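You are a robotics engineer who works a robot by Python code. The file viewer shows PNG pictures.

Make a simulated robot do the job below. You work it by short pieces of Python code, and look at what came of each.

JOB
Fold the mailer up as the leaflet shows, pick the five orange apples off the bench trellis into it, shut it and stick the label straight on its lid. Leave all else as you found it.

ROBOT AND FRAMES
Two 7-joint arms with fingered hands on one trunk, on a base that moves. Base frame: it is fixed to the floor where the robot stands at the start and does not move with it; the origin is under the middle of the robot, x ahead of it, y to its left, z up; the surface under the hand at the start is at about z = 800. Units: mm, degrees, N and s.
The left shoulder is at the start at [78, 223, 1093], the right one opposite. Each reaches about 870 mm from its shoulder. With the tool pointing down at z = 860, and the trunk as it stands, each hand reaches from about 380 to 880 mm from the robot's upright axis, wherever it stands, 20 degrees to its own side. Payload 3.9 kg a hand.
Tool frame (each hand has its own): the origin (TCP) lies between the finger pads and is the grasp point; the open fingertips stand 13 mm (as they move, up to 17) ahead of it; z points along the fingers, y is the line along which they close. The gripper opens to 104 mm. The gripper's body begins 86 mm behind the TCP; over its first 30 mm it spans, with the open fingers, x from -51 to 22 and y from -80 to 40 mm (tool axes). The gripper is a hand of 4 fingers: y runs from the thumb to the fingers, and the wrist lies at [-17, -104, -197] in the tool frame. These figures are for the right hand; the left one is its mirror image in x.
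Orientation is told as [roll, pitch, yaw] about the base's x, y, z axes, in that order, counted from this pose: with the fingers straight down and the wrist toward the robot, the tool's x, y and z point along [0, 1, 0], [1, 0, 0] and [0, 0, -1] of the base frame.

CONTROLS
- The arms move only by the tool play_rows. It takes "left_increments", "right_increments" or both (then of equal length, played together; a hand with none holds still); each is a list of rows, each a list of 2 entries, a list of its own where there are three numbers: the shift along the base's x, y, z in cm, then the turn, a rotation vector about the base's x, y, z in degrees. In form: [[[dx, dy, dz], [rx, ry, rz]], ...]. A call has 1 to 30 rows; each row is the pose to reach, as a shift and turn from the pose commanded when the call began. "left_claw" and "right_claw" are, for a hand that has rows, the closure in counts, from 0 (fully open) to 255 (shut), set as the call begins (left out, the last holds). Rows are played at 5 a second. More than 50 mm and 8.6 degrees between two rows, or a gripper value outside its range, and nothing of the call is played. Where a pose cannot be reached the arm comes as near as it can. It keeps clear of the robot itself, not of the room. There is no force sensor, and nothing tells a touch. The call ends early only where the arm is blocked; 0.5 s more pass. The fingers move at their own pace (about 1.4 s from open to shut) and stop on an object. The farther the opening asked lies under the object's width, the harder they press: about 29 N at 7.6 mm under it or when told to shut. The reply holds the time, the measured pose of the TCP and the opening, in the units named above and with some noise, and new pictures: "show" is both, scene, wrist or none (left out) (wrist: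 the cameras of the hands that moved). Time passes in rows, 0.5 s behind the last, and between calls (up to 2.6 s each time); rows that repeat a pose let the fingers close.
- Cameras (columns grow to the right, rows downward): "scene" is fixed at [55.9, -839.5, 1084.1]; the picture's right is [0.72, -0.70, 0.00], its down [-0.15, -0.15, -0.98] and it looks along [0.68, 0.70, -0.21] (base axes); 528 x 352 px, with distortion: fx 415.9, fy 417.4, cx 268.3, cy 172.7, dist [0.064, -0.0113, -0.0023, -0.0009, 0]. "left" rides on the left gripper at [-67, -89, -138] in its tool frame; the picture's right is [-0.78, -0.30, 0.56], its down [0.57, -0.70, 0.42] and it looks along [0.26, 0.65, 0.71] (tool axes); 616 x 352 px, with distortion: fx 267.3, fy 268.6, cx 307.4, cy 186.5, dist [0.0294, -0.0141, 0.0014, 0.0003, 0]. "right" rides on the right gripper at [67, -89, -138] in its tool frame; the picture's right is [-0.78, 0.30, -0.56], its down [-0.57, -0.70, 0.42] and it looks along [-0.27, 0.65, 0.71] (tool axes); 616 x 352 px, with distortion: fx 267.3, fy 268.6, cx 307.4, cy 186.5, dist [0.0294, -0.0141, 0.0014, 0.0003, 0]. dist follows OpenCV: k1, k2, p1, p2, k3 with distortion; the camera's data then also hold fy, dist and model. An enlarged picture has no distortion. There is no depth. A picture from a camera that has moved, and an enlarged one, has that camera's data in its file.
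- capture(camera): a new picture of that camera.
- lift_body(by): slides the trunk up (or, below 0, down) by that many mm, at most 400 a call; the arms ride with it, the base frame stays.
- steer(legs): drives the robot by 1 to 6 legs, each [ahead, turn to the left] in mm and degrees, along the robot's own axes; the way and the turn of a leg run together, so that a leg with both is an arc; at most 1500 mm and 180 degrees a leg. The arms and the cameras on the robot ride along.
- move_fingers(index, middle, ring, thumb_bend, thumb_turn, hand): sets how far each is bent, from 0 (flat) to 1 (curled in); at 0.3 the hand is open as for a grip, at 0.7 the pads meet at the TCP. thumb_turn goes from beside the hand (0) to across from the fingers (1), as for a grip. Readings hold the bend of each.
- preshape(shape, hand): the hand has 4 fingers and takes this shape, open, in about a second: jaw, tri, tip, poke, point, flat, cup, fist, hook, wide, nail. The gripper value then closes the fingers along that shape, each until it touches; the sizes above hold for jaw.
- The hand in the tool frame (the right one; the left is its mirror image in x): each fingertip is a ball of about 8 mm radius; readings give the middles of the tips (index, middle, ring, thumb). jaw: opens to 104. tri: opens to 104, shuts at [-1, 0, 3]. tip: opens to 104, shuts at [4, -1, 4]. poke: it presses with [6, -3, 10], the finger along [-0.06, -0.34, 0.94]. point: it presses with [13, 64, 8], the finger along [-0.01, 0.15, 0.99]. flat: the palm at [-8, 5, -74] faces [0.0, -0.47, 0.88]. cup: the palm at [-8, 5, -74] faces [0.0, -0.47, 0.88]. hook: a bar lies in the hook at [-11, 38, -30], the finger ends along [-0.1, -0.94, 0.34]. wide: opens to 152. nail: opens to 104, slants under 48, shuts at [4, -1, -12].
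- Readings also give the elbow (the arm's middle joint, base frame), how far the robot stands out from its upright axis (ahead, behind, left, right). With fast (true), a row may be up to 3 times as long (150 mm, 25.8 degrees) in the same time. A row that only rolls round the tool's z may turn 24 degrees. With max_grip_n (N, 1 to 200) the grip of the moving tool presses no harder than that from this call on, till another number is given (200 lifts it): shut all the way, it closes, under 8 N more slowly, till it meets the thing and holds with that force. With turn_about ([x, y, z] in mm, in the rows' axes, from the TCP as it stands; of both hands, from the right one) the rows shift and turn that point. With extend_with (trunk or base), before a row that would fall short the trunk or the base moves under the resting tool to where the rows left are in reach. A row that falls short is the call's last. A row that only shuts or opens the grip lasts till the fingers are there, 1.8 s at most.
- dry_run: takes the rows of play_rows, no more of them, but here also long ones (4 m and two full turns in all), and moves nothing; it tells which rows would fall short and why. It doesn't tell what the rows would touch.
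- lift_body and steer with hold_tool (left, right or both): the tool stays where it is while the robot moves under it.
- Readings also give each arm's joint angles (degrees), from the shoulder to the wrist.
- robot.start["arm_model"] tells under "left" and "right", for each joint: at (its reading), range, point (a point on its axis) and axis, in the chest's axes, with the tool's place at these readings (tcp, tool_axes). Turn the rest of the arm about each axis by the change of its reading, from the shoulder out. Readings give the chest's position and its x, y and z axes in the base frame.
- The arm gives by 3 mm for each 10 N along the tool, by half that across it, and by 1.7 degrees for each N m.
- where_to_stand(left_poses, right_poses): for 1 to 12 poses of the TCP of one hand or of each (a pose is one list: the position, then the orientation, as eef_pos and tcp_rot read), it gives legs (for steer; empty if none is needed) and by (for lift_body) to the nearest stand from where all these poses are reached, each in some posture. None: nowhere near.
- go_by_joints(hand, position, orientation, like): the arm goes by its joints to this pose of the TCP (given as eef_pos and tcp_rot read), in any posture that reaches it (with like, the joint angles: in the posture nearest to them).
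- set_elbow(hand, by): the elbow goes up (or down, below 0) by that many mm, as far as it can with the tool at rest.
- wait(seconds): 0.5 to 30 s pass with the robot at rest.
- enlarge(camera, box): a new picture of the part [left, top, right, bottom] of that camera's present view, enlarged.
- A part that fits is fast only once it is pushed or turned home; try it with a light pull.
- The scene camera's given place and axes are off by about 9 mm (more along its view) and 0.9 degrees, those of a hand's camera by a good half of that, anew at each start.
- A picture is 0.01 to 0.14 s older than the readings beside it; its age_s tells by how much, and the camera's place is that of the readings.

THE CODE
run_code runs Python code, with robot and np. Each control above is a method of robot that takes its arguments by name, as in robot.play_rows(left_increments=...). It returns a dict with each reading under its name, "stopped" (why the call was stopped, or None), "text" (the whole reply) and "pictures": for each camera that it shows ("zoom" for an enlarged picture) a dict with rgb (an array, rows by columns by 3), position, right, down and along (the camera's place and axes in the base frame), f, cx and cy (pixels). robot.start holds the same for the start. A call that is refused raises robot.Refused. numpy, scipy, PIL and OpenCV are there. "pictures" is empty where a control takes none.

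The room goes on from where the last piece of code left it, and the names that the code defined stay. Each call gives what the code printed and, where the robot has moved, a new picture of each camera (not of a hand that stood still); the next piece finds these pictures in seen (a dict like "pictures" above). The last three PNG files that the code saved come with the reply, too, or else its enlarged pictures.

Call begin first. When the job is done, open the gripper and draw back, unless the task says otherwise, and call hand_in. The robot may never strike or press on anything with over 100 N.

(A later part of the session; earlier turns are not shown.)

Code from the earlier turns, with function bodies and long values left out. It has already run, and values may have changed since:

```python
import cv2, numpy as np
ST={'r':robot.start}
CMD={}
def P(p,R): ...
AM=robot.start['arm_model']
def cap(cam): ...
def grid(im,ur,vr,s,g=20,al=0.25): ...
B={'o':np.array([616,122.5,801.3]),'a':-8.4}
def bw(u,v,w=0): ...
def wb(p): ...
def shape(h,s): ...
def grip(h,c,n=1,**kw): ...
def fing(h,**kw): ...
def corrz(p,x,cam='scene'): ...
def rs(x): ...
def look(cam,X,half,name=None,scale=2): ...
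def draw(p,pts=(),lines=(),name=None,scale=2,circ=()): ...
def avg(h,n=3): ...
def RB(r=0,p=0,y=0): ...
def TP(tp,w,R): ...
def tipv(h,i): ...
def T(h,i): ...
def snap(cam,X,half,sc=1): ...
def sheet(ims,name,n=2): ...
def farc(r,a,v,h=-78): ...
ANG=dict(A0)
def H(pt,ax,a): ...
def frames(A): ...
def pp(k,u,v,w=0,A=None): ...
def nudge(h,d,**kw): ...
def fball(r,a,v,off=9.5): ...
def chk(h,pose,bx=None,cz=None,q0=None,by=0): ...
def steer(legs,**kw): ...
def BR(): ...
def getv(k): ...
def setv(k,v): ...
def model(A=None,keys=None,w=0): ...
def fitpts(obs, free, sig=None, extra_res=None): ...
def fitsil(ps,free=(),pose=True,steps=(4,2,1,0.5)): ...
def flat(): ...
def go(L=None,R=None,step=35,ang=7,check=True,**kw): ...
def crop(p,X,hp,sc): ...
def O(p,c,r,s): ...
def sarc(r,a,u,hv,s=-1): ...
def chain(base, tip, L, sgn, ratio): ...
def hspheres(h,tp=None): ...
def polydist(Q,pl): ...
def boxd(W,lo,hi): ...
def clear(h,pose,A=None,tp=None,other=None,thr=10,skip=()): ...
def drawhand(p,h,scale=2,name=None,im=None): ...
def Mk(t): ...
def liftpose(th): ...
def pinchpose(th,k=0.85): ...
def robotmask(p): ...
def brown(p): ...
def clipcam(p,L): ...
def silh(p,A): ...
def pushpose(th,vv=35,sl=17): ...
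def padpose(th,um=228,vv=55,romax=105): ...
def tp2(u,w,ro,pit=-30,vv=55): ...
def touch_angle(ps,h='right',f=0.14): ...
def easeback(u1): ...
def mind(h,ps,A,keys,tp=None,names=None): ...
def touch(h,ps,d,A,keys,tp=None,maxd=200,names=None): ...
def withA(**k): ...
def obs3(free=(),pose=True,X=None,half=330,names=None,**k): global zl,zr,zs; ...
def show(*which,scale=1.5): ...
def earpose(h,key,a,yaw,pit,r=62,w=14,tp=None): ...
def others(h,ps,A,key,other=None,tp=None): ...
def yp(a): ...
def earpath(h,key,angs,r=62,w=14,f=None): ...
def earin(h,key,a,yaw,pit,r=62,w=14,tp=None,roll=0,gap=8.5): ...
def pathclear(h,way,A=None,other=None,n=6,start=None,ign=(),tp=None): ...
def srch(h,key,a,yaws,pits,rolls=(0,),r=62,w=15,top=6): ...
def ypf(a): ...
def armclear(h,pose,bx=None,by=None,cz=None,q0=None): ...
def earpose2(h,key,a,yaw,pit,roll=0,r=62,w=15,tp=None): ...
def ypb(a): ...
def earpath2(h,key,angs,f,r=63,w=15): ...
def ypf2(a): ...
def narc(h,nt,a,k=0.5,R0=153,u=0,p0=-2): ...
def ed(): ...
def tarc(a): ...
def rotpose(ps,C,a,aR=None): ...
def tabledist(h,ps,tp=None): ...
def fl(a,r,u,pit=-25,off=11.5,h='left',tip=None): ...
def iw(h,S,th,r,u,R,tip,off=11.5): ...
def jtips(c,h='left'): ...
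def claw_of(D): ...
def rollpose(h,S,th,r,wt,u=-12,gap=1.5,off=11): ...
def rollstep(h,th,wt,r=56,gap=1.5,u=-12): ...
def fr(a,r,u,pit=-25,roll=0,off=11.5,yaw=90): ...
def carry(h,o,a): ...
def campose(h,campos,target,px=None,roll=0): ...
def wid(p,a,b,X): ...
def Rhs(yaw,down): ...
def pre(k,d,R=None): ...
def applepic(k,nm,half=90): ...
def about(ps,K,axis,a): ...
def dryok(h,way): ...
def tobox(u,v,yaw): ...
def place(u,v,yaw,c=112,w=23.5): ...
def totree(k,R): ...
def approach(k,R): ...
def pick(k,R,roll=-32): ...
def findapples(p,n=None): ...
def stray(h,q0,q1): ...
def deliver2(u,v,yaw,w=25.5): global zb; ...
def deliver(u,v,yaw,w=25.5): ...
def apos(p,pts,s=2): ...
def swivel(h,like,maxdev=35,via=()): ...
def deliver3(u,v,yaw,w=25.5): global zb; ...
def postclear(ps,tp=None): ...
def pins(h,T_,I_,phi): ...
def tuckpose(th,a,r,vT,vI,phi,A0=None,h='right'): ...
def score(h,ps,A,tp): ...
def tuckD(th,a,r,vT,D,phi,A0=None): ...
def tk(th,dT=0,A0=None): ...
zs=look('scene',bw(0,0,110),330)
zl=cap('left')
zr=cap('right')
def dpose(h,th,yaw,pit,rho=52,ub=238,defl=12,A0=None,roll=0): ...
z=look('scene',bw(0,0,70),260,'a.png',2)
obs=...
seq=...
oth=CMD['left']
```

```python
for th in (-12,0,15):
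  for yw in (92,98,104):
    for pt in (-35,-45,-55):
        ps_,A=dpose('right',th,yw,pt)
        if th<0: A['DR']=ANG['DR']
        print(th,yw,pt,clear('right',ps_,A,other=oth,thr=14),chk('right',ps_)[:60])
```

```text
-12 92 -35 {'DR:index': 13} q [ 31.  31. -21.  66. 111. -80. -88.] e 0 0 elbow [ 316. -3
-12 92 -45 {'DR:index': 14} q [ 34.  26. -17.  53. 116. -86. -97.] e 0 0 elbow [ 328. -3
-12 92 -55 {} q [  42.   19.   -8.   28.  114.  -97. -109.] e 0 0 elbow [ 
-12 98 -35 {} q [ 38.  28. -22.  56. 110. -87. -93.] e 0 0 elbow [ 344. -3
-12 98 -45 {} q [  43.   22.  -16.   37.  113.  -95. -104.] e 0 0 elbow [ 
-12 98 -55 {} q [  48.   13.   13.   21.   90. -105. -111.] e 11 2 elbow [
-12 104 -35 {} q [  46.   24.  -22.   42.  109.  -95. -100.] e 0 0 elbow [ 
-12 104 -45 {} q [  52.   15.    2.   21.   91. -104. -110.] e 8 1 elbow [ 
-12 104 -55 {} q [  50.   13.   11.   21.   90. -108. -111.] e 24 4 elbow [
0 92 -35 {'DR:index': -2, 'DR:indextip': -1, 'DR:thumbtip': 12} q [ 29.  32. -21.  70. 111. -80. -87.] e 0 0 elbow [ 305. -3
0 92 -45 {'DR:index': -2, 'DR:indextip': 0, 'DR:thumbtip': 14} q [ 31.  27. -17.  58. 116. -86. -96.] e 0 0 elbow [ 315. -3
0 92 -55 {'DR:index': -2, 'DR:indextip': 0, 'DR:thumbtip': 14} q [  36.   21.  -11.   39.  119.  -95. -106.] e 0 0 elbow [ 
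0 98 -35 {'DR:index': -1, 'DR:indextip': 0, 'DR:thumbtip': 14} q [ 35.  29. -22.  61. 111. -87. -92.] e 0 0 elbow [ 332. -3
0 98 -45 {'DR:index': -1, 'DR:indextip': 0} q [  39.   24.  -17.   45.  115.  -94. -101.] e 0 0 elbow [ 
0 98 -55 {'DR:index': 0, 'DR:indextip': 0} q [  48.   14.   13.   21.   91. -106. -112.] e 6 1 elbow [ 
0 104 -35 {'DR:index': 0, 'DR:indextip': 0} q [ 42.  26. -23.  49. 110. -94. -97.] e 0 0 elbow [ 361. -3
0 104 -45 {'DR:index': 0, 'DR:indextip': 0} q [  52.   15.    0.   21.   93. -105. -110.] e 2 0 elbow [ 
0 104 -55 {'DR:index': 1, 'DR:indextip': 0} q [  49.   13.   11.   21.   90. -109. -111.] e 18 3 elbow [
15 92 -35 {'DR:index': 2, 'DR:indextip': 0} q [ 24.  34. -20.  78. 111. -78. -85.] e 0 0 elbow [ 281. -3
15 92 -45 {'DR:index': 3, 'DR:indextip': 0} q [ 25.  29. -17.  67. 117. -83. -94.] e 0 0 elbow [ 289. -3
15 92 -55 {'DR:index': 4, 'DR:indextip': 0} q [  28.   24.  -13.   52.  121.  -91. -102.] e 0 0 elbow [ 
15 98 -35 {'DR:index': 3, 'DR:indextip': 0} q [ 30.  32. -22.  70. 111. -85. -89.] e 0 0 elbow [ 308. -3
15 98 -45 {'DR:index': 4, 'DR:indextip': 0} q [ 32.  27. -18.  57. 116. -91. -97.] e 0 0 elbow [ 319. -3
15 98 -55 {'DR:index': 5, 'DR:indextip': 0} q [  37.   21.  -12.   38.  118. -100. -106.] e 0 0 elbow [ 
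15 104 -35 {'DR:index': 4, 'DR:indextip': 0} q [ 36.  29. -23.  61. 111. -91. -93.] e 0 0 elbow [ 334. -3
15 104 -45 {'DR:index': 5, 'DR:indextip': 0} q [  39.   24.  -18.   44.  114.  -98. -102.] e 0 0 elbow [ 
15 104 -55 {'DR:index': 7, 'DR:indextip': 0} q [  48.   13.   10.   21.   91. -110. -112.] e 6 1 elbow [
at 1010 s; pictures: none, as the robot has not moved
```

```python
p0,A=dpose('right',-14,100,-40)
pa=(p0[0]+BR()@np.array([0,-60,10]),p0[1])
pathclear('right',[pa,p0],ANG,oth)
print(dryok('right',[pa,p0]))
go(R=[pa,p0])
obs3(pose=False,X=bw(50,-100,140),half=260);show('s','l','r')
```

```text
-> [ 136. -265.  130.] {}
  -> [ 136. -205.  120.] {}
ok
right pos [ 632.5 -133.7  920.9] rot [  0.3 -39.9 100.8] err [-3.4 -3.  -1. ] [-0.1  0.2  0.2] gap 24.9 fingers q [  44   24  -21   42  113  -93 -100]
t 1012.1 chest [66.7, -26.4, 1314.0] base [68.4, -27.7, -0.6] stopped None
at 1012 s; pictures: scene, right, a.png, b.png, c.png
```

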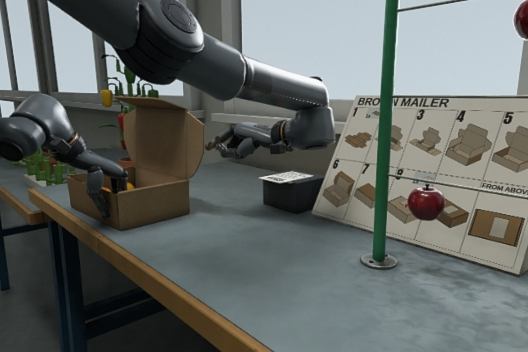

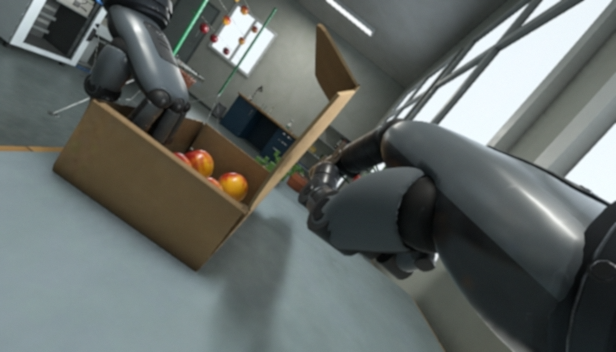

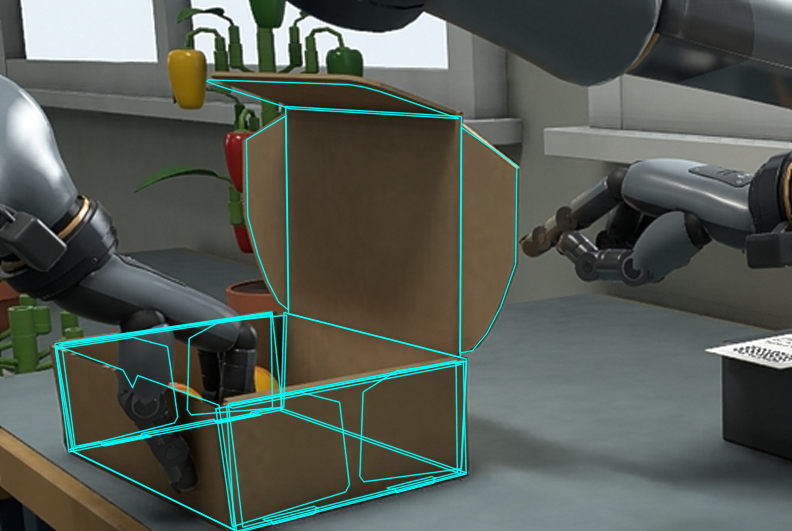

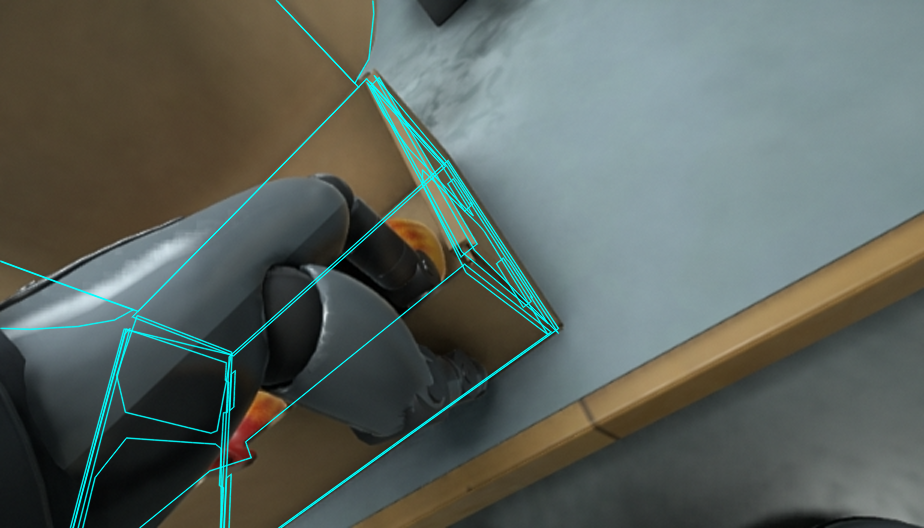

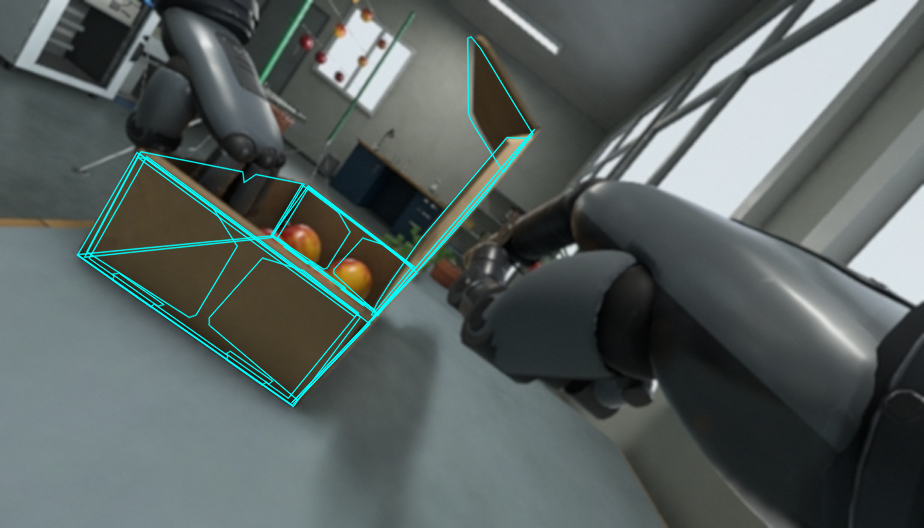

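```python
def dseq(th):
    return np.interp(th,[-14,15,30,60,75,90,105,115,124],[100,100,100,98,94,88,78,72,66]),np.interp(th,[-14,15,30,60,90,124],[-40,-42,-45,-50,-55,-55])
way=[dpose('right',th,*dseq(th))[0] for th in (0,10,20,30,38,45)]
go(R=way,step=10)
A45=dpose('right',45,*dseq(45))[1]
obs3(pose=False,X=bw(50,-100,140),half=260)
for p_,n in ((zs,'a'),(zr,'b')): draw(p_,lines=model(A45),name=n+'.png',scale=1.5)
```

```text
right pos [ 570.2 -124.7  912.7] rot [  0.4 -47.4  99.4] err [-0.3 -1.3 -0.5] [-0.1  0.3 -0.1] gap 25.6 fingers q [ 26  27 -18  63 118 -90 -97]
t 1014.6 chest [67.0, -26.1, 1314.1] base [68.4, -27.7, -0.6] stopped None
at 1015 s; pictures: scene, right, a.png, b.png
```

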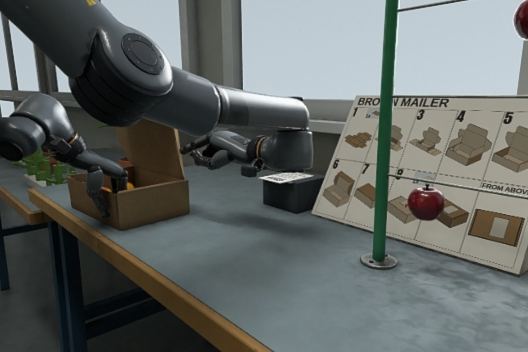

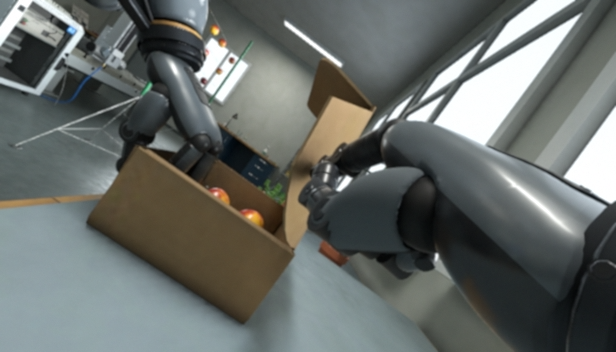

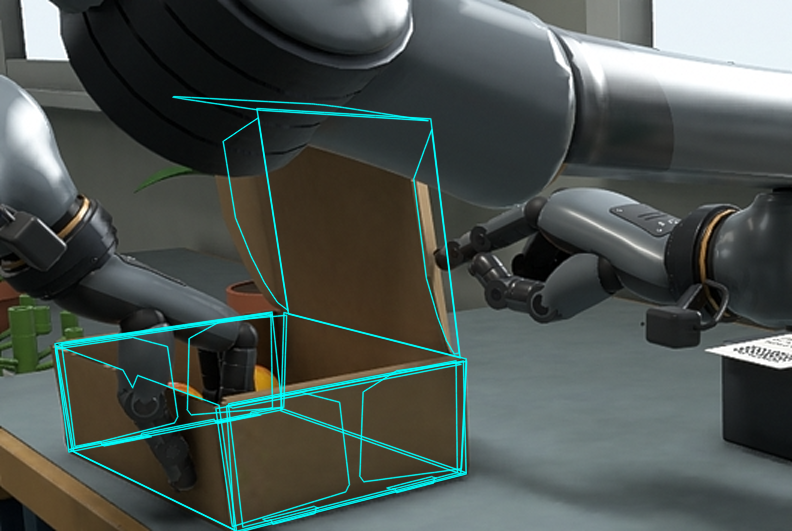

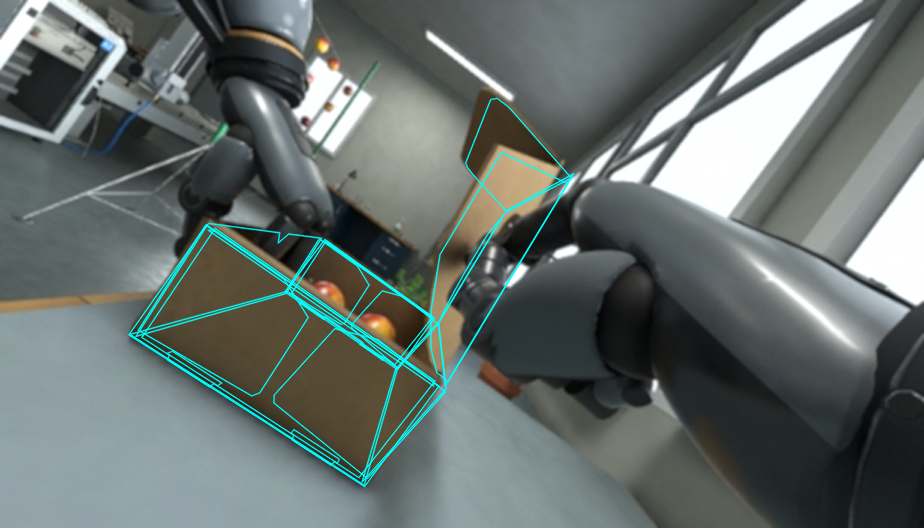

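```python
way=[dpose('right',th,*dseq(th),defl=14)[0] for th in (52,60,68,75,82,90)]
go(R=way,step=10)
A90=dpose('right',90,*dseq(90))[1]
obs3(pose=False,X=bw(50,-100,140),half=260)
for p_,n in ((zs,'a'),(zr,'b'),(zl,'c')): draw(p_,lines=model(A90),name=n+'.png',scale=1.5)
```

```text
right pos [552.  -90.8 912.3] rot [  0.2 -54.7  89.1] err [ 0.2 -2.4 -1.2] [-0.3  0.1  0.4] gap 26.8 fingers q [ 15  26 -16  75 122 -78 -97]
t 1016.3 chest [66.4, -26.7, 1312.6] base [68.4, -27.7, -0.5] stopped None
at 1016 s; pictures: scene, right, a.png, b.png, c.png
```

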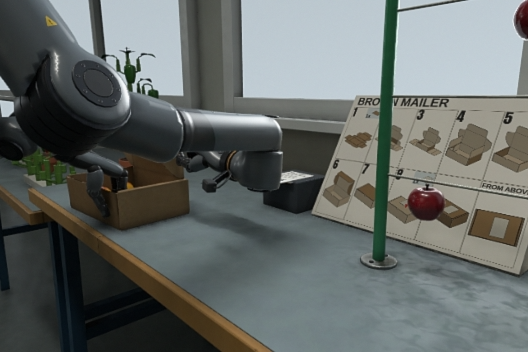

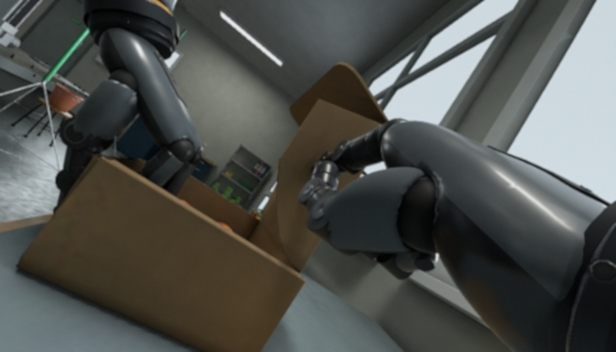

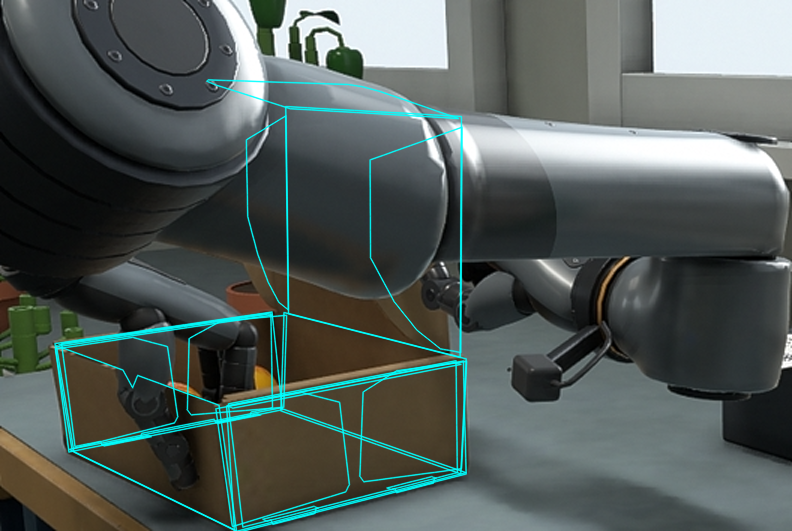

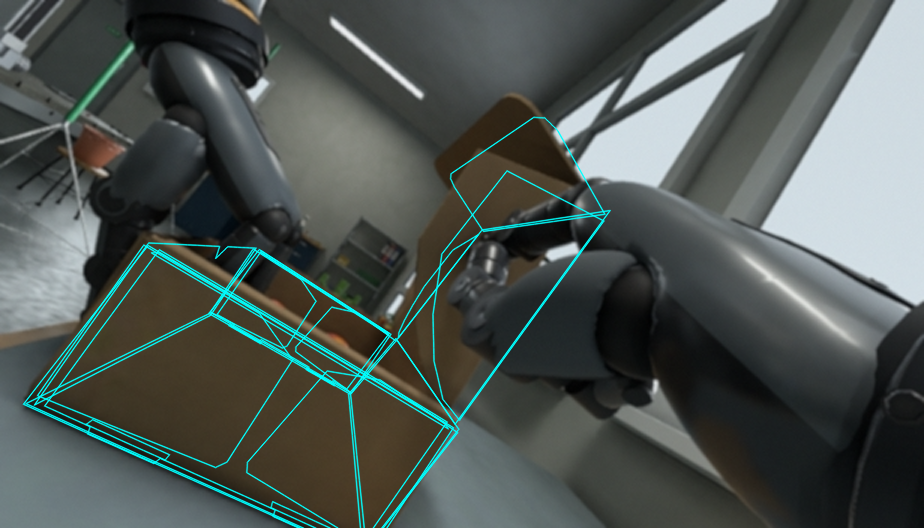

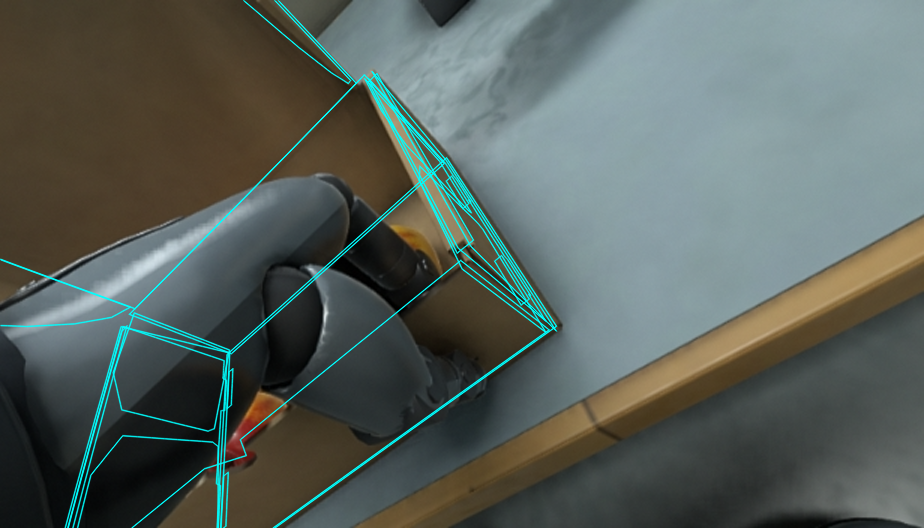

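```python
A_rest=dict(ANG)
ANG['DR']=85;ANG['Lid']=10
obs=[(zr,'DR',290,-183,478,152,1.5,-1.5),(zr,'DR',229,-183,419,240,1.5,-1.5),(zr,'Tk',391,-101,513,93,1.5,-1.5),(zr,'Tk',391,101,434,163,1.5,-1.5)]
fitpts(obs,['Lid','DR','Tk'])
draw(zr,lines=model(),name='a.png',scale=1.5)
print(wb(T('right',0)))
```

```text
{'Lid': 10.3, 'DR': 86.4, 'Tk': 69.2} res [ 0.3  5.2  1.2  9.2 -0.3 -0.7 -0.2  0. ]
[-457.9 -193.4 -641.9]
at 1016 s; pictures: a.png
```

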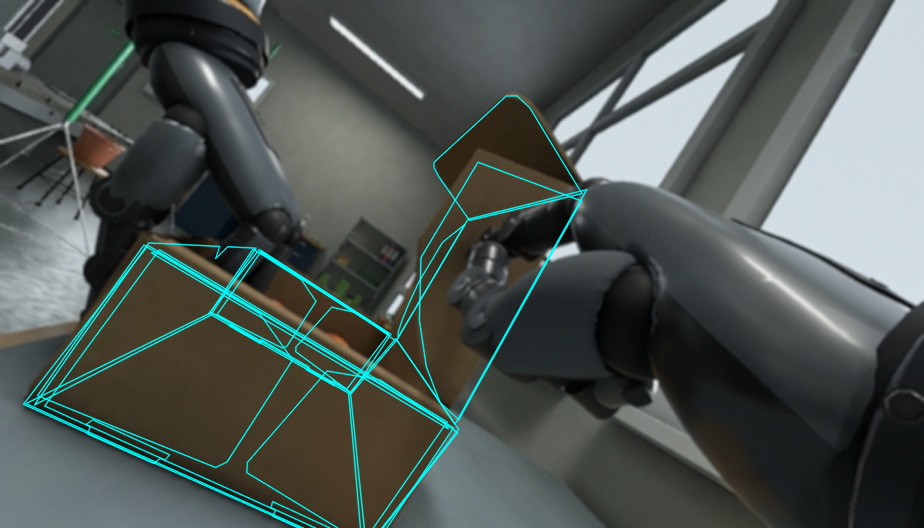

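```python
def dp2(h,th,lid,rho=52,ub=238,sq=None):
    return dpose(h,th,*(sq or dseq)(th),rho=rho,ub=ub,defl=0,A0=withA(Lid=lid))
way=[dp2('right',th,l)[0] for th,l in ((97,7),(104,6),(112,4))]
for w_,th in zip(way,(97,104,112)): print(clear('right',w_,withA(DR=th,Lid=6),other=oth,thr=12))
go(R=way,step=10)
ANG['DR']=110;ANG['Lid']=5
obs3(pose=False,X=bw(50,-100,140),half=260);show('r','l')
```

```text
{'DR:indextip': 0}
{'DR:indextip': 0}
{'DR:indextip': -1}
right pos [539.9 -71.5 910.3] rot [ -0.3 -55.   75. ] err [-0.7 -1.6  0.8] [-0.  -0.2  0.1] gap 21.3 fingers q [  2  24 -15  91 118 -61 -96]
t 1017.7 chest [66.2, -26.8, 1312.6] base [68.4, -27.7, -0.6] stopped None
at 1018 s; pictures: scene, right, a.png, b.png
```

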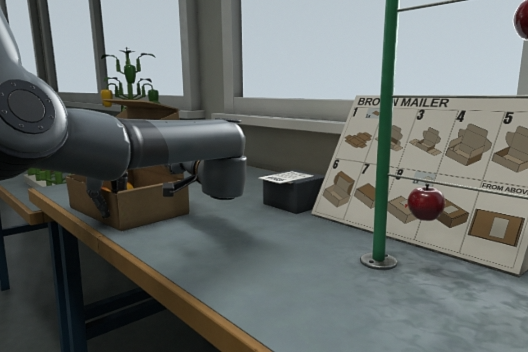

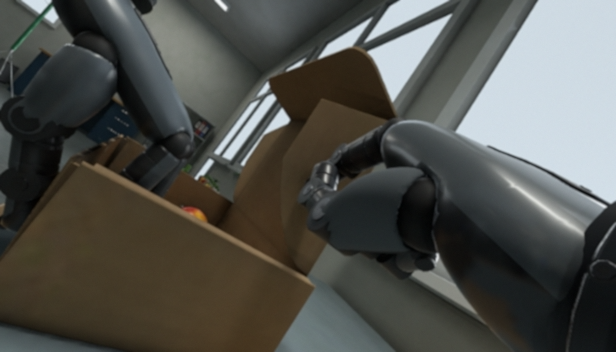

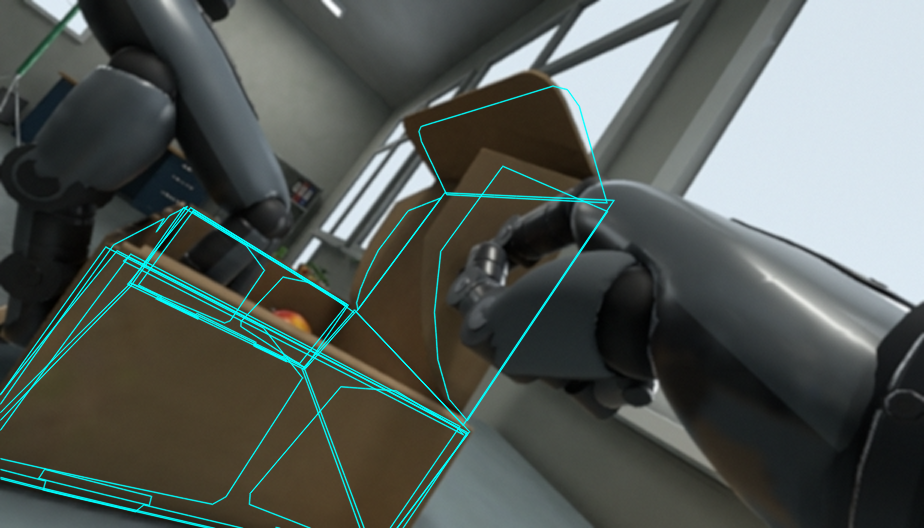

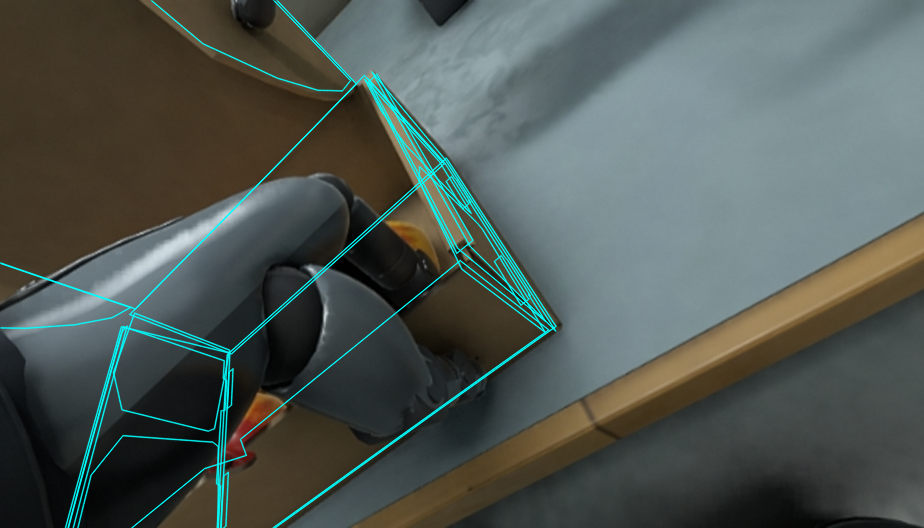

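```python
way=[dp2('right',th,l)[0] for th,l in ((118,6),(124,4))]
for w_,th in zip(way,(118,124)): print(clear('right',w_,withA(DR=th,Lid=5),other=oth,thr=12))
go(R=way,step=8)
ANG['DR']=124;ANG['Lid']=7
zl1=cap('left');zr1=cap('right')
draw(zl1,lines=model(),name='a.png',scale=1.5)
way=[dp2('right',th,l)[0] for th,l in ((112,5),(100,5),(88,5),(76,4),(62,4))]
go(R=way,step=12)
ANG['DR']=83;ANG['Lid']=4
obs3(pose=False,X=bw(50,-100,140),half=260)
draw(zl,lines=model(),name='b.png',scale=1.5);draw(zr,lines=model(),name='c.png',scale=1.5)
```

```text
{'DR:indextip': 1}
{'DR:index': 11, 'DR:indextip': -1}
right pos [539.3 -56.7 924.9] rot [ -0.2 -55.   67.1] err [-0.4 -2.3  1.3] [-0.  -0.1  0.1] gap 26.6 fingers q [ -4  24 -16 100 115 -50 -93]
t 1019.0 chest [66.7, -26.2, 1314.2] base [68.4, -27.7, -0.5] stopped None
right pos [ 566.2 -113.9  912.9] rot [  0.4 -50.2  98. ] err [-1.3 -1.4 -0.4] [-0.2  0.2  0. ] gap 25.2 fingers q [ 25  26 -17  64 119 -89 -97]
t 1021.5 chest [67.0, -26.1, 1314.2] base [68.4, -27.7, -0.5] stopped None
at 1021 s; pictures: scene, right, a.png, b.png, c.png
```

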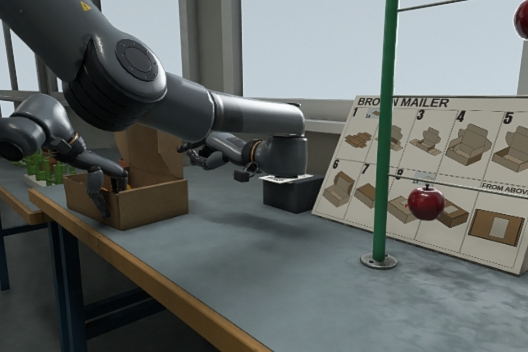

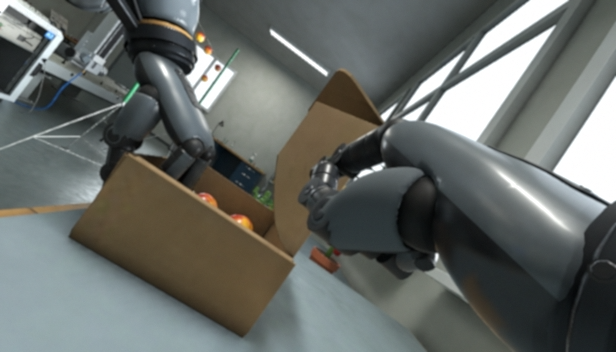

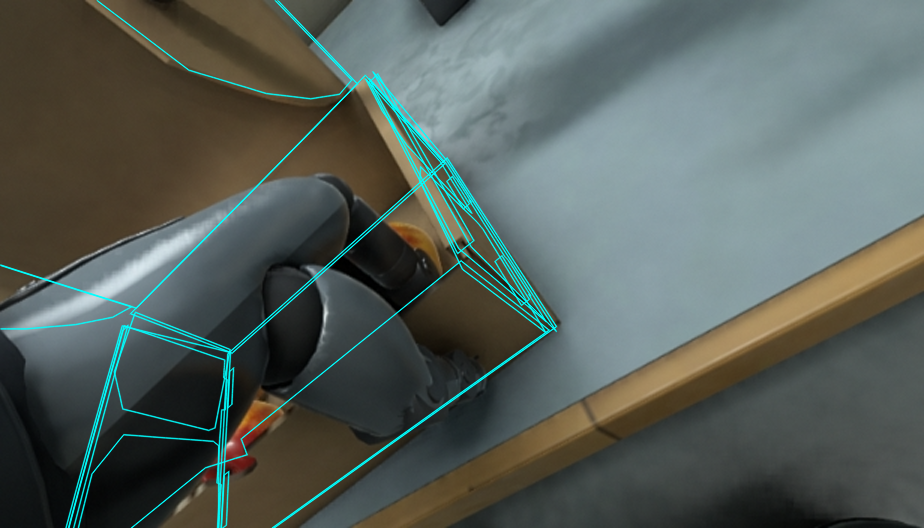

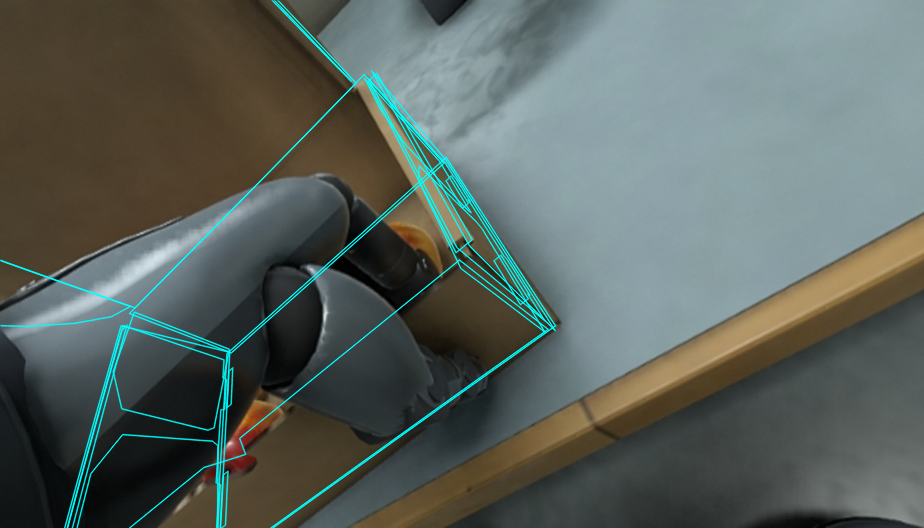

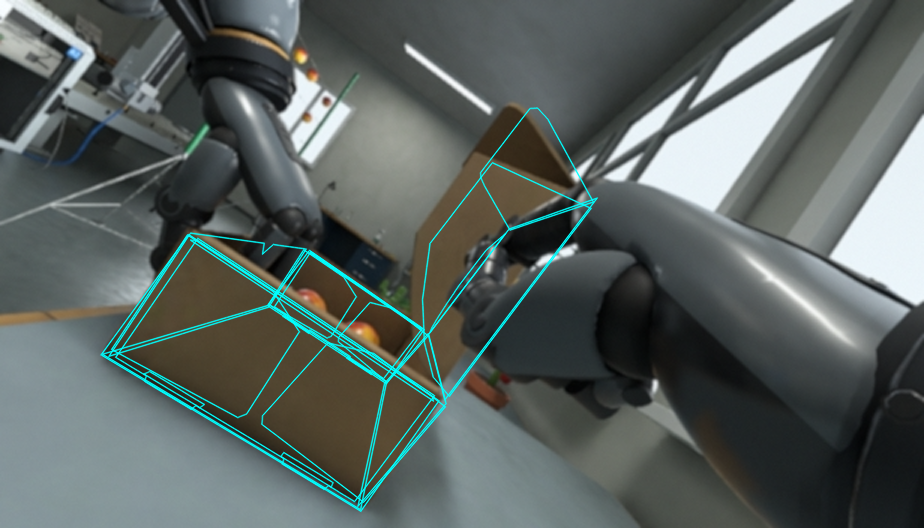

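```python
pv=P(bw(-10,-270,170),RB(0,-50,90))
pathclear('right',[P(bw(60,-260,130),RB(0,-50,95)),pv],ANG,oth)
go(R=[P(bw(60,-260,130),RB(0,-50,95)),pv])
obs3(pose=False,X=bw(0,0,110),half=280)
fitsil([zs,zl,zr],['Lid','DR'],pose=True)
show('s','l','r')
```

```text
-> [  60. -260.  130.] {}
  -> [ -10. -270.  170.] {}
right pos [ 490.4 -199.9  973.5] rot [ -0.2 -50.   91.4] err [-0.5 -2.6  2. ] [ 0.  -0.1  0.4] gap 25.2 fingers q [  1  42  -6  95 129 -83 -89]
t 1023.3 chest [67.1, -25.5, 1313.8] base [68.4, -27.7, -0.6] stopped None
{'x': 493.5, 'y': 74.8, 'a': 2.5, 'Lid': 13.0, 'DR': 86.0}
at 1023 s; pictures: scene, right, a.png, b.png, c.png
```

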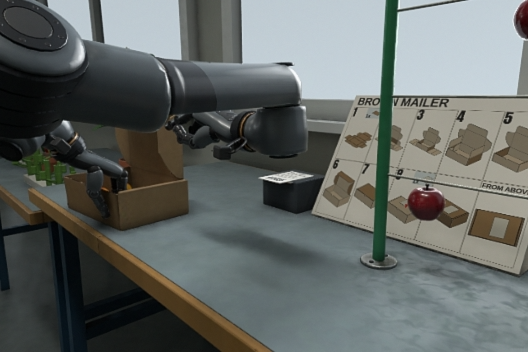

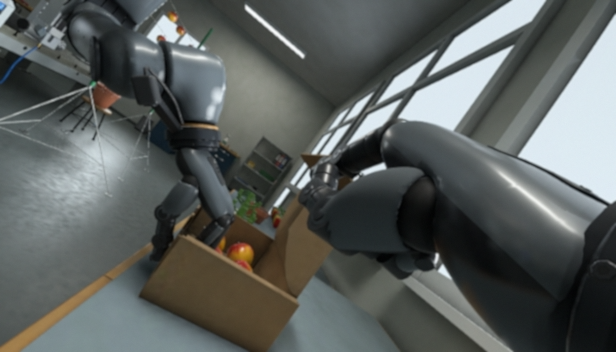

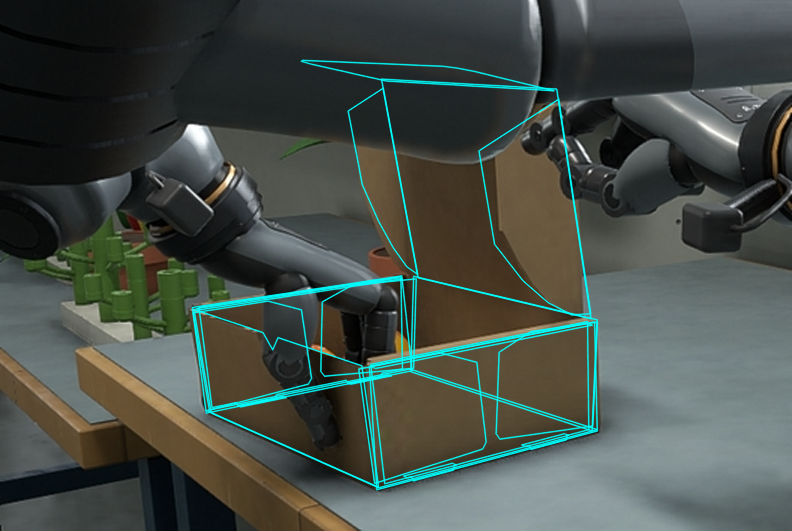

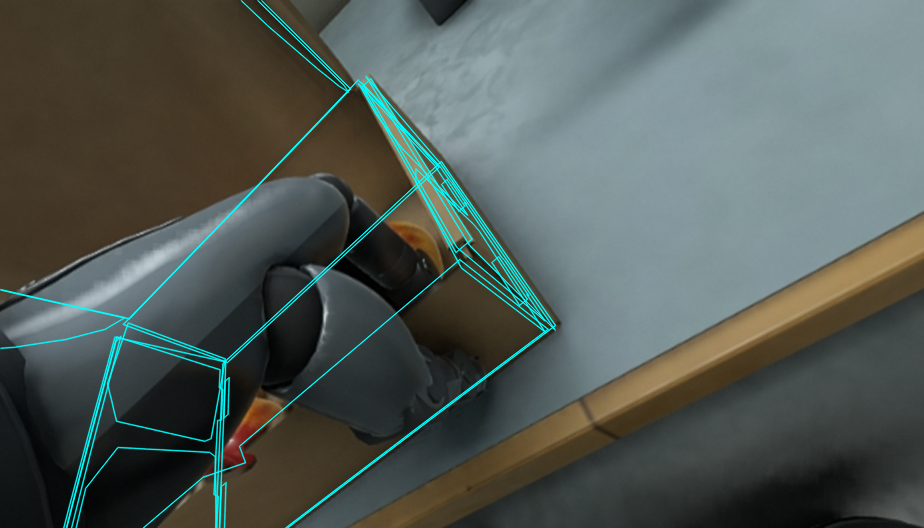

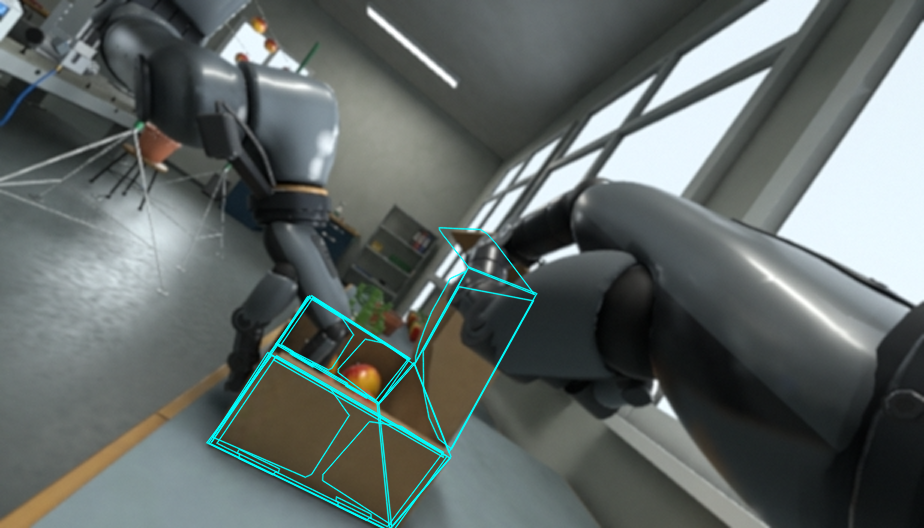

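```python
ANG['DR']=82;ANG['Lid']=11;ANG['Tk']=73
print({k:v for k,v in ST['r'].items() if 'stands' in k or 'ahead' in k or 'out' in k})
print(ST['r'].keys())
hl=CMD['left']
for dy in (-60,-100,-140,-185):
    w_=(hl[0]+[0,dy,0],hl[1]);print(dy,dryok('left',[w_]),chk('left',w_))
# left reach with mirrored index tip
Bo=B['o'].copy();Ba=B['a']
tpl=np.array([-12,56,3.6])
for by,ba in ((75,2.5),(0,2.5),(-50,2.5),(-110,2.5),(0,15),(-30,12)):
    B['o'][1]=by;B['a']=ba
    A=withA(DL=-14);ps_=TP(tpl,bw(*pp('DL',238,167,-11.5,A)),RB(0,-40,-100))
    print(by,ba,chk('left',ps_,q0=[-44,24,-21,42,-113,-93,100]))
B['o']=Bo;B['a']=Ba
```

```text
{"right joints allow a turn about the tool's z of": [80.0, -110.0], 'stands out': [484.0, 244.0, 335.0, 487.0]}
dict_keys(['stopped', 'text', 't', 'left_eef_pos', 'left_tcp_rot', 'left_finger_gap', 'left_shape', 'left_bend', 'left_fingertips', 'left_joint angles', 'left_elbow', 'right_eef_pos', 'right_tcp_rot', 'right_finger_gap', 'right_shape', 'right_bend', 'right_fingertips', 'right_joint angles', 'right_elbow', "right joints allow a turn about the tool's z of", 'trunk travel left (down, up)', 'robot x, y, heading', 'stands out', 'chest position', 'chest axes', 'pictures'])
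-60 ok q [-15.   6. -59. 102. -40. -69.  59.] e 0 0 elbow [  77.  198. 1029.] wrist [ 311.  -54. 1030.]
-100 ok q [-12.  -0. -62.  96. -42. -70.  62.] e 0 0 elbow [  91.  170. 1028.] wrist [ 311.  -94. 1030.]
-140 ok q [-10.  -6. -63.  88. -44. -71.  65.] e 0 0 elbow [ 105.  141. 1031.] wrist [ 311. -134. 1030.]
-185 ok q [ -6. -13. -65.  79. -45. -72.  68.] e 0 0 elbow [ 122.  108. 1038.] wrist [ 311. -179. 1030.]
75 2.5 q [  76.   59. -146.   68. -130.  -80.  171.] e 98 36 elbow [ 374.  386. 1308.] wrist [481. 446. 987.]
0 2.5 q [  81.   55. -146.   77. -123.  -71.  171.] e 90 33 elbow [ 391.  367. 1320.] wrist [483. 371. 989.]
-50 2.5 q [  84.   52. -146.   82. -118.  -67.  171.] e 85 31 elbow [ 403.  349. 1327.] wrist [485. 323. 995.]
-110 2.5 q [ 32.  26. -21.  39. -67.  92.  66.] e 0 0 elbow [ 325.  297. 1108.] wrist [ 653.  303. 1008.]
0 15 q [  79.   63. -146.   85. -118.  -69.  171.] e 74 26 elbow [ 366.  396. 1325.] wrist [427. 379. 988.]
-30 12 q [  81.   59. -146.   86. -116.  -66.  171.] e 74 27 elbow [ 381.  380. 1327.] wrist [444. 350. 992.]
at 1023 s; pictures: scene
```

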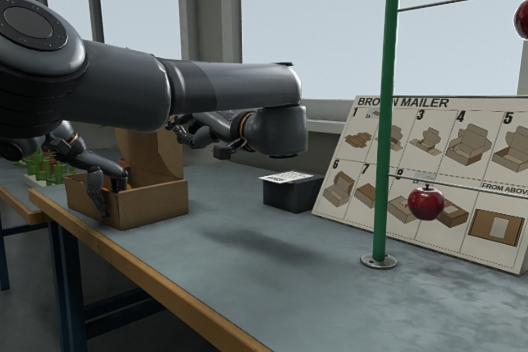

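```python
for h in ('left','right'):
    print(h,AM[h]['at'],AM[h]['range'],np.round(AM[h]['axis'],2).tolist())
Bo=B['o'].copy();Ba=B['a']
for by,ba in ((75,2.5),(0,2.5),(-50,2.5),(-110,2.5),(0,15),(-30,12)):
    B['o'][1]=by;B['a']=ba
    A=withA(DL=-14);ps_=TP(tpl,bw(*pp('DL',238,167,-11.5,A)),RB(0,-40,-100))
    for q0 in ([44,24,-21,42,113,-93,-100],[44,24,-21,42,-67,93,80]):
        print(by,ba,chk('left',ps_,q0=q0))
B['o']=Bo;B['a']=Ba
```

```text
left [22.93, 41.32, 8.84, 135.05, 44.12, -115.0, 29.77] [[-66.0, 170.0], [-23.0, 147.0], [-147.0, 147.0], [2.0, 144.0], [-164.0, 164.0], [-115.0, 115.0], [-172.0, 172.0]] [[0.0, -0.96, -0.3], [0.92, -0.12, 0.37], [-0.36, -0.64, 0.68], [0.3, -0.77, -0.56], [-0.37, 0.45, -0.81], [-0.4, -0.87, -0.3], [-0.6, -0.0, 0.8]]
right [22.34, -7.52, -14.08, 128.34, -15.04, -114.75, 11.38] [[-66.0, 170.0], [-23.0, 147.0], [-147.0, 147.0], [2.0, 144.0], [-164.0, 164.0], [-115.0, 115.0], [-172.0, 172.0]] [[0.0, -0.96, 0.3], [-0.92, -0.11, -0.36], [0.35, 0.15, -0.93], [0.38, -0.93, -0.01], [0.46, 0.18, 0.87], [0.16, -0.98, 0.12], [0.6, 0.0, -0.8]]
75 2.5 q [  46.   34.    4.   20.   94. -114. -114.] e 9 1 elbow [ 374.  326. 1184.] wrist [ 642.  483. 1016.]
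75 2.5 q [  55.   40. -146.   18.   49.  109.   37.] e 11 2 elbow [ 364.  340. 1181.] wrist [ 640.  483. 1017.]
0 2.5 q [  36.   37.  -16.   44.  117. -101. -103.] e 0 0 elbow [ 338.  340. 1148.] wrist [ 653.  413. 1008.]
0 2.5 q [ 40.  32. -22.  16. -66. 106.  53.] e 0 0 elbow [ 357.  310. 1147.] wrist [ 653.  413. 1008.]
-50 2.5 q [ 32.  35. -17.  55. 117. -95. -98.] e 0 0 elbow [ 323.  336. 1130.] wrist [ 653.  363. 1008.]
-50 2.5 q [ 34.  30. -20.  30. -66.  99.  61.] e 0 0 elbow [ 334.  310. 1123.] wrist [ 653.  363. 1008.]
-110 2.5 q [ 30.  31. -19.  62. 115. -88. -94.] e 0 0 elbow [ 318.  322. 1116.] wrist [ 653.  303. 1008.]
-110 2.5 q [ 32.  26. -20.  39. -67.  93.  66.] e 0 0 elbow [ 325.  296. 1107.] wrist [ 653.  303. 1008.]
0 15 q [ 12.  43.  -6.  75. 121. -87. -93.] e 0 0 elbow [ 227.  388. 1112.] wrist [ 559.  438. 1008.]
0 15 q [ 13.  37.  -8.  53. -64.  92.  68.] e 0 0 elbow [ 236.  362. 1094.] wrist [ 560.  438. 1008.]
-30 12 q [ 16.  41.  -9.  74. 120. -86. -93.] e 0 0 elbow [ 246.  376. 1110.] wrist [ 582.  404. 1008.]
-30 12 q [ 17.  35. -11.  52. -65.  92.  69.] e 0 0 elbow [ 255.  349. 1093.] wrist [ 582.  404. 1008.]
at 1023 s; pictures: none, as the robot has not moved
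```

```python
pk=P([440,-350,1010],[0,-15,35])
pathclear('right',[P([480,-300,1000],[0,-40,75]),pk],ANG,oth)
go(R=[P([480,-300,1000],[0,-40,75]),pk])
hl=CMD['left']
go(L=[(hl[0]+[0,-90,0],hl[1])],step=8)
B['o'][1]-=90
obs3(pose=False,X=bw(0,0,110),half=280)
fitsil([zs,zl,zr],['Lid'],pose=True)
show('s','l','r')
```

```text
-> [ -30. -374.  198.] {}
  -> [ -72. -422.  208.] {}
right pos [ 440.5 -351.1 1009.8] rot [ -0.1 -14.8  35.3] err [ 0.5 -1.1 -0.2] [-0.2  0.1  0.3] gap 25.2 fingers q [-56  70  25 141  84 -27 -24]
t 1026.1 chest [67.5, -26.4, 1313.8] base [68.4, -27.7, -0.5] stopped None
left pos [ 415.3 -104.8  834.1] rot [ 0.1  0.  -1.8] err [ 0.1 -0.3  0.6] [ 0.1 -0.   0.2] gap 0.0 jaw q [ -4   7 -67  98 -35 -75  69]
t 1028.9 chest [66.8, -26.7, 1314.6] base [68.4, -27.7, -0.5] stopped None
{'x': 494.0, 'y': -17.2, 'a': 2.9, 'Lid': 6.5}
at 1029 s; pictures: scene, right, left, a.png, b.png, c.png
```

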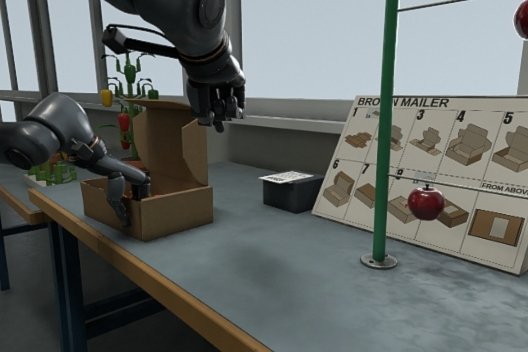

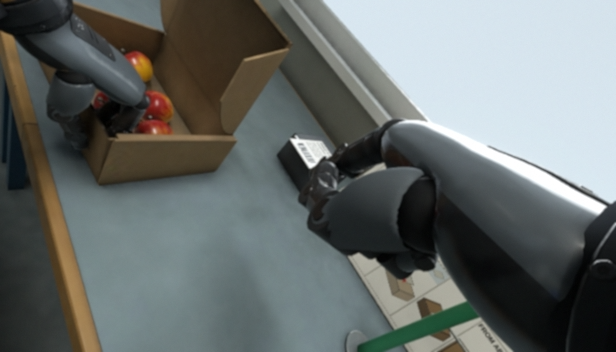

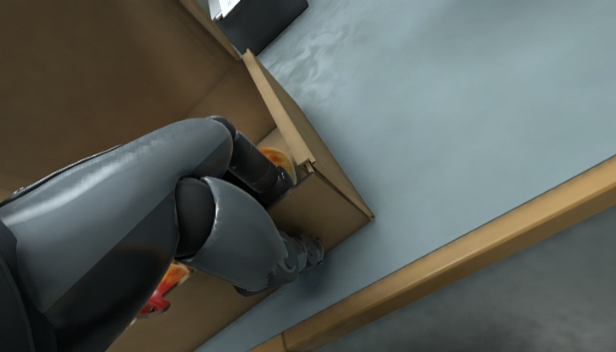

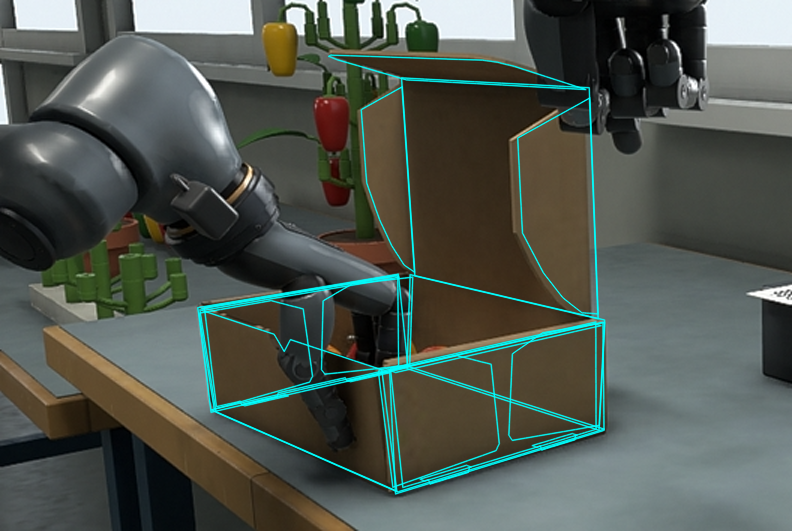

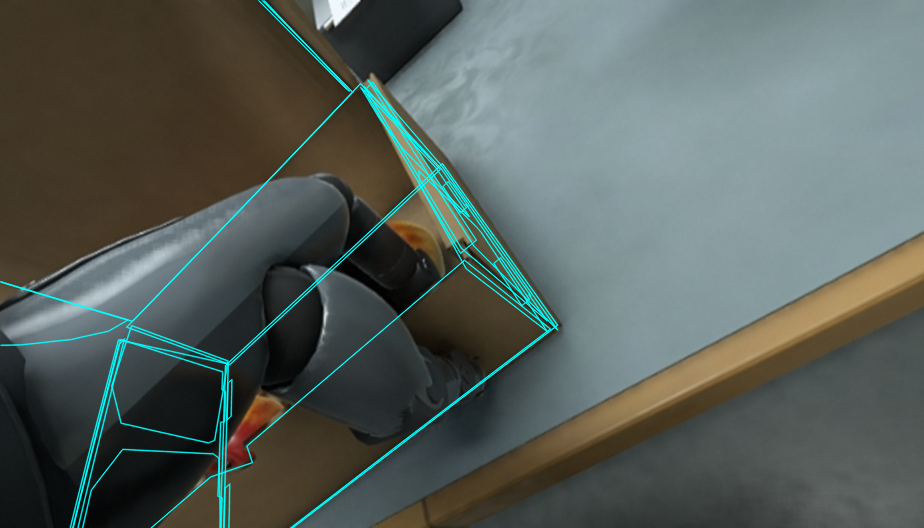

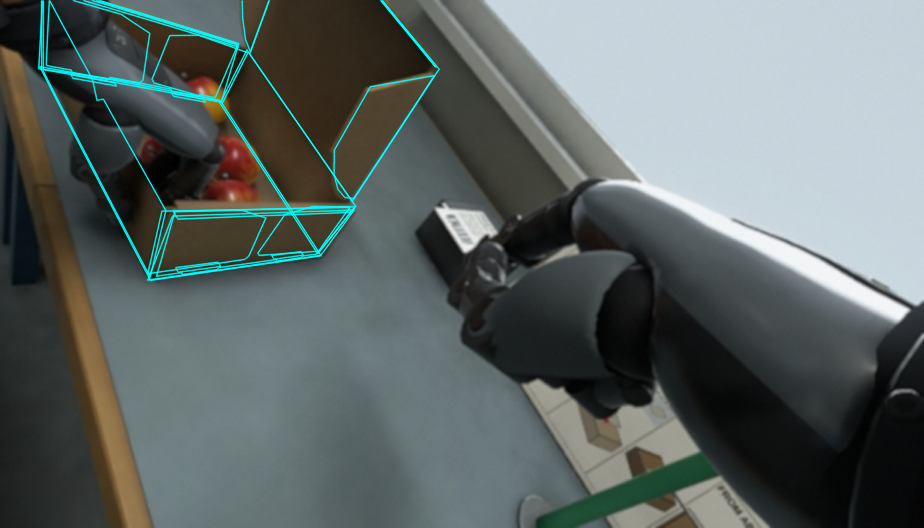

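```python
ANG['DR']=84;ANG['Lid']=7.5
grip('left',190,3)
hl=CMD['left']
up=(hl[0]+[0,0,95],hl[1]);w2=P(bw(-150,60,150),RB(0,0,-10));w3=P(bw(-120,190,170),RB(0,-10,-15))
pathclear('left',[up,w2,w3],ANG)
go(L=[up],step=20)
go(L=[w2,w3])
obs3(pose=False,X=bw(0,0,110),half=280)
fitsil([zs,zl,zr],[],pose=True)
show('s','l','r')
```

```text
left 190 [[-8.1, 21.0, 3.9], [11.0, 20.8, 3.8], [31.6, 20.9, 1.3], [-0.3, -22.5, 2.6]] [0.6, 0.6, 0.6, 0.6, 1.0] 26.6 {}
  -> [-83. -83. 127.] {'F:indextip': 10, 'F:middletip': 11, 'F:thumbtip': 11}
  -> [-150.   60.  150.] {}
  -> [-120.  190.  170.] {}
left pos [ 417.5 -105.1  925.7] rot [ 0.1  0.  -2. ] err [ 2.3 -0.6 -2.8] [ 0.1 -0.   0. ] gap 26.6 jaw q [ -4   4 -66 112 -34 -88  59]
t 1032.2 chest [66.7, -26.6, 1314.6] base [68.4, -27.7, -0.5] stopped None
Traceback (most recent call last):
  File "code227", line 7, in <module>
    go(L=[w2,w3])
    ~~^^^^^^^^^^^
  File "code42", line 10, in go
    raise RuntimeError('DRY: '+' | '.join(l[:330] for l in t.split('\n') if 'fall short' in l))
RuntimeError: DRY: left hand would fall short: row 4, 5, 6, 7, 8, 9 (row 4: the arm would meet the robot's body; short by 8.0 mm and 0.0 degrees; another posture of the arm reaches the last pose; with extend_with the robot looks for a place from which the rows are in reach)
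at 1032 s; pictures: scene, left
```

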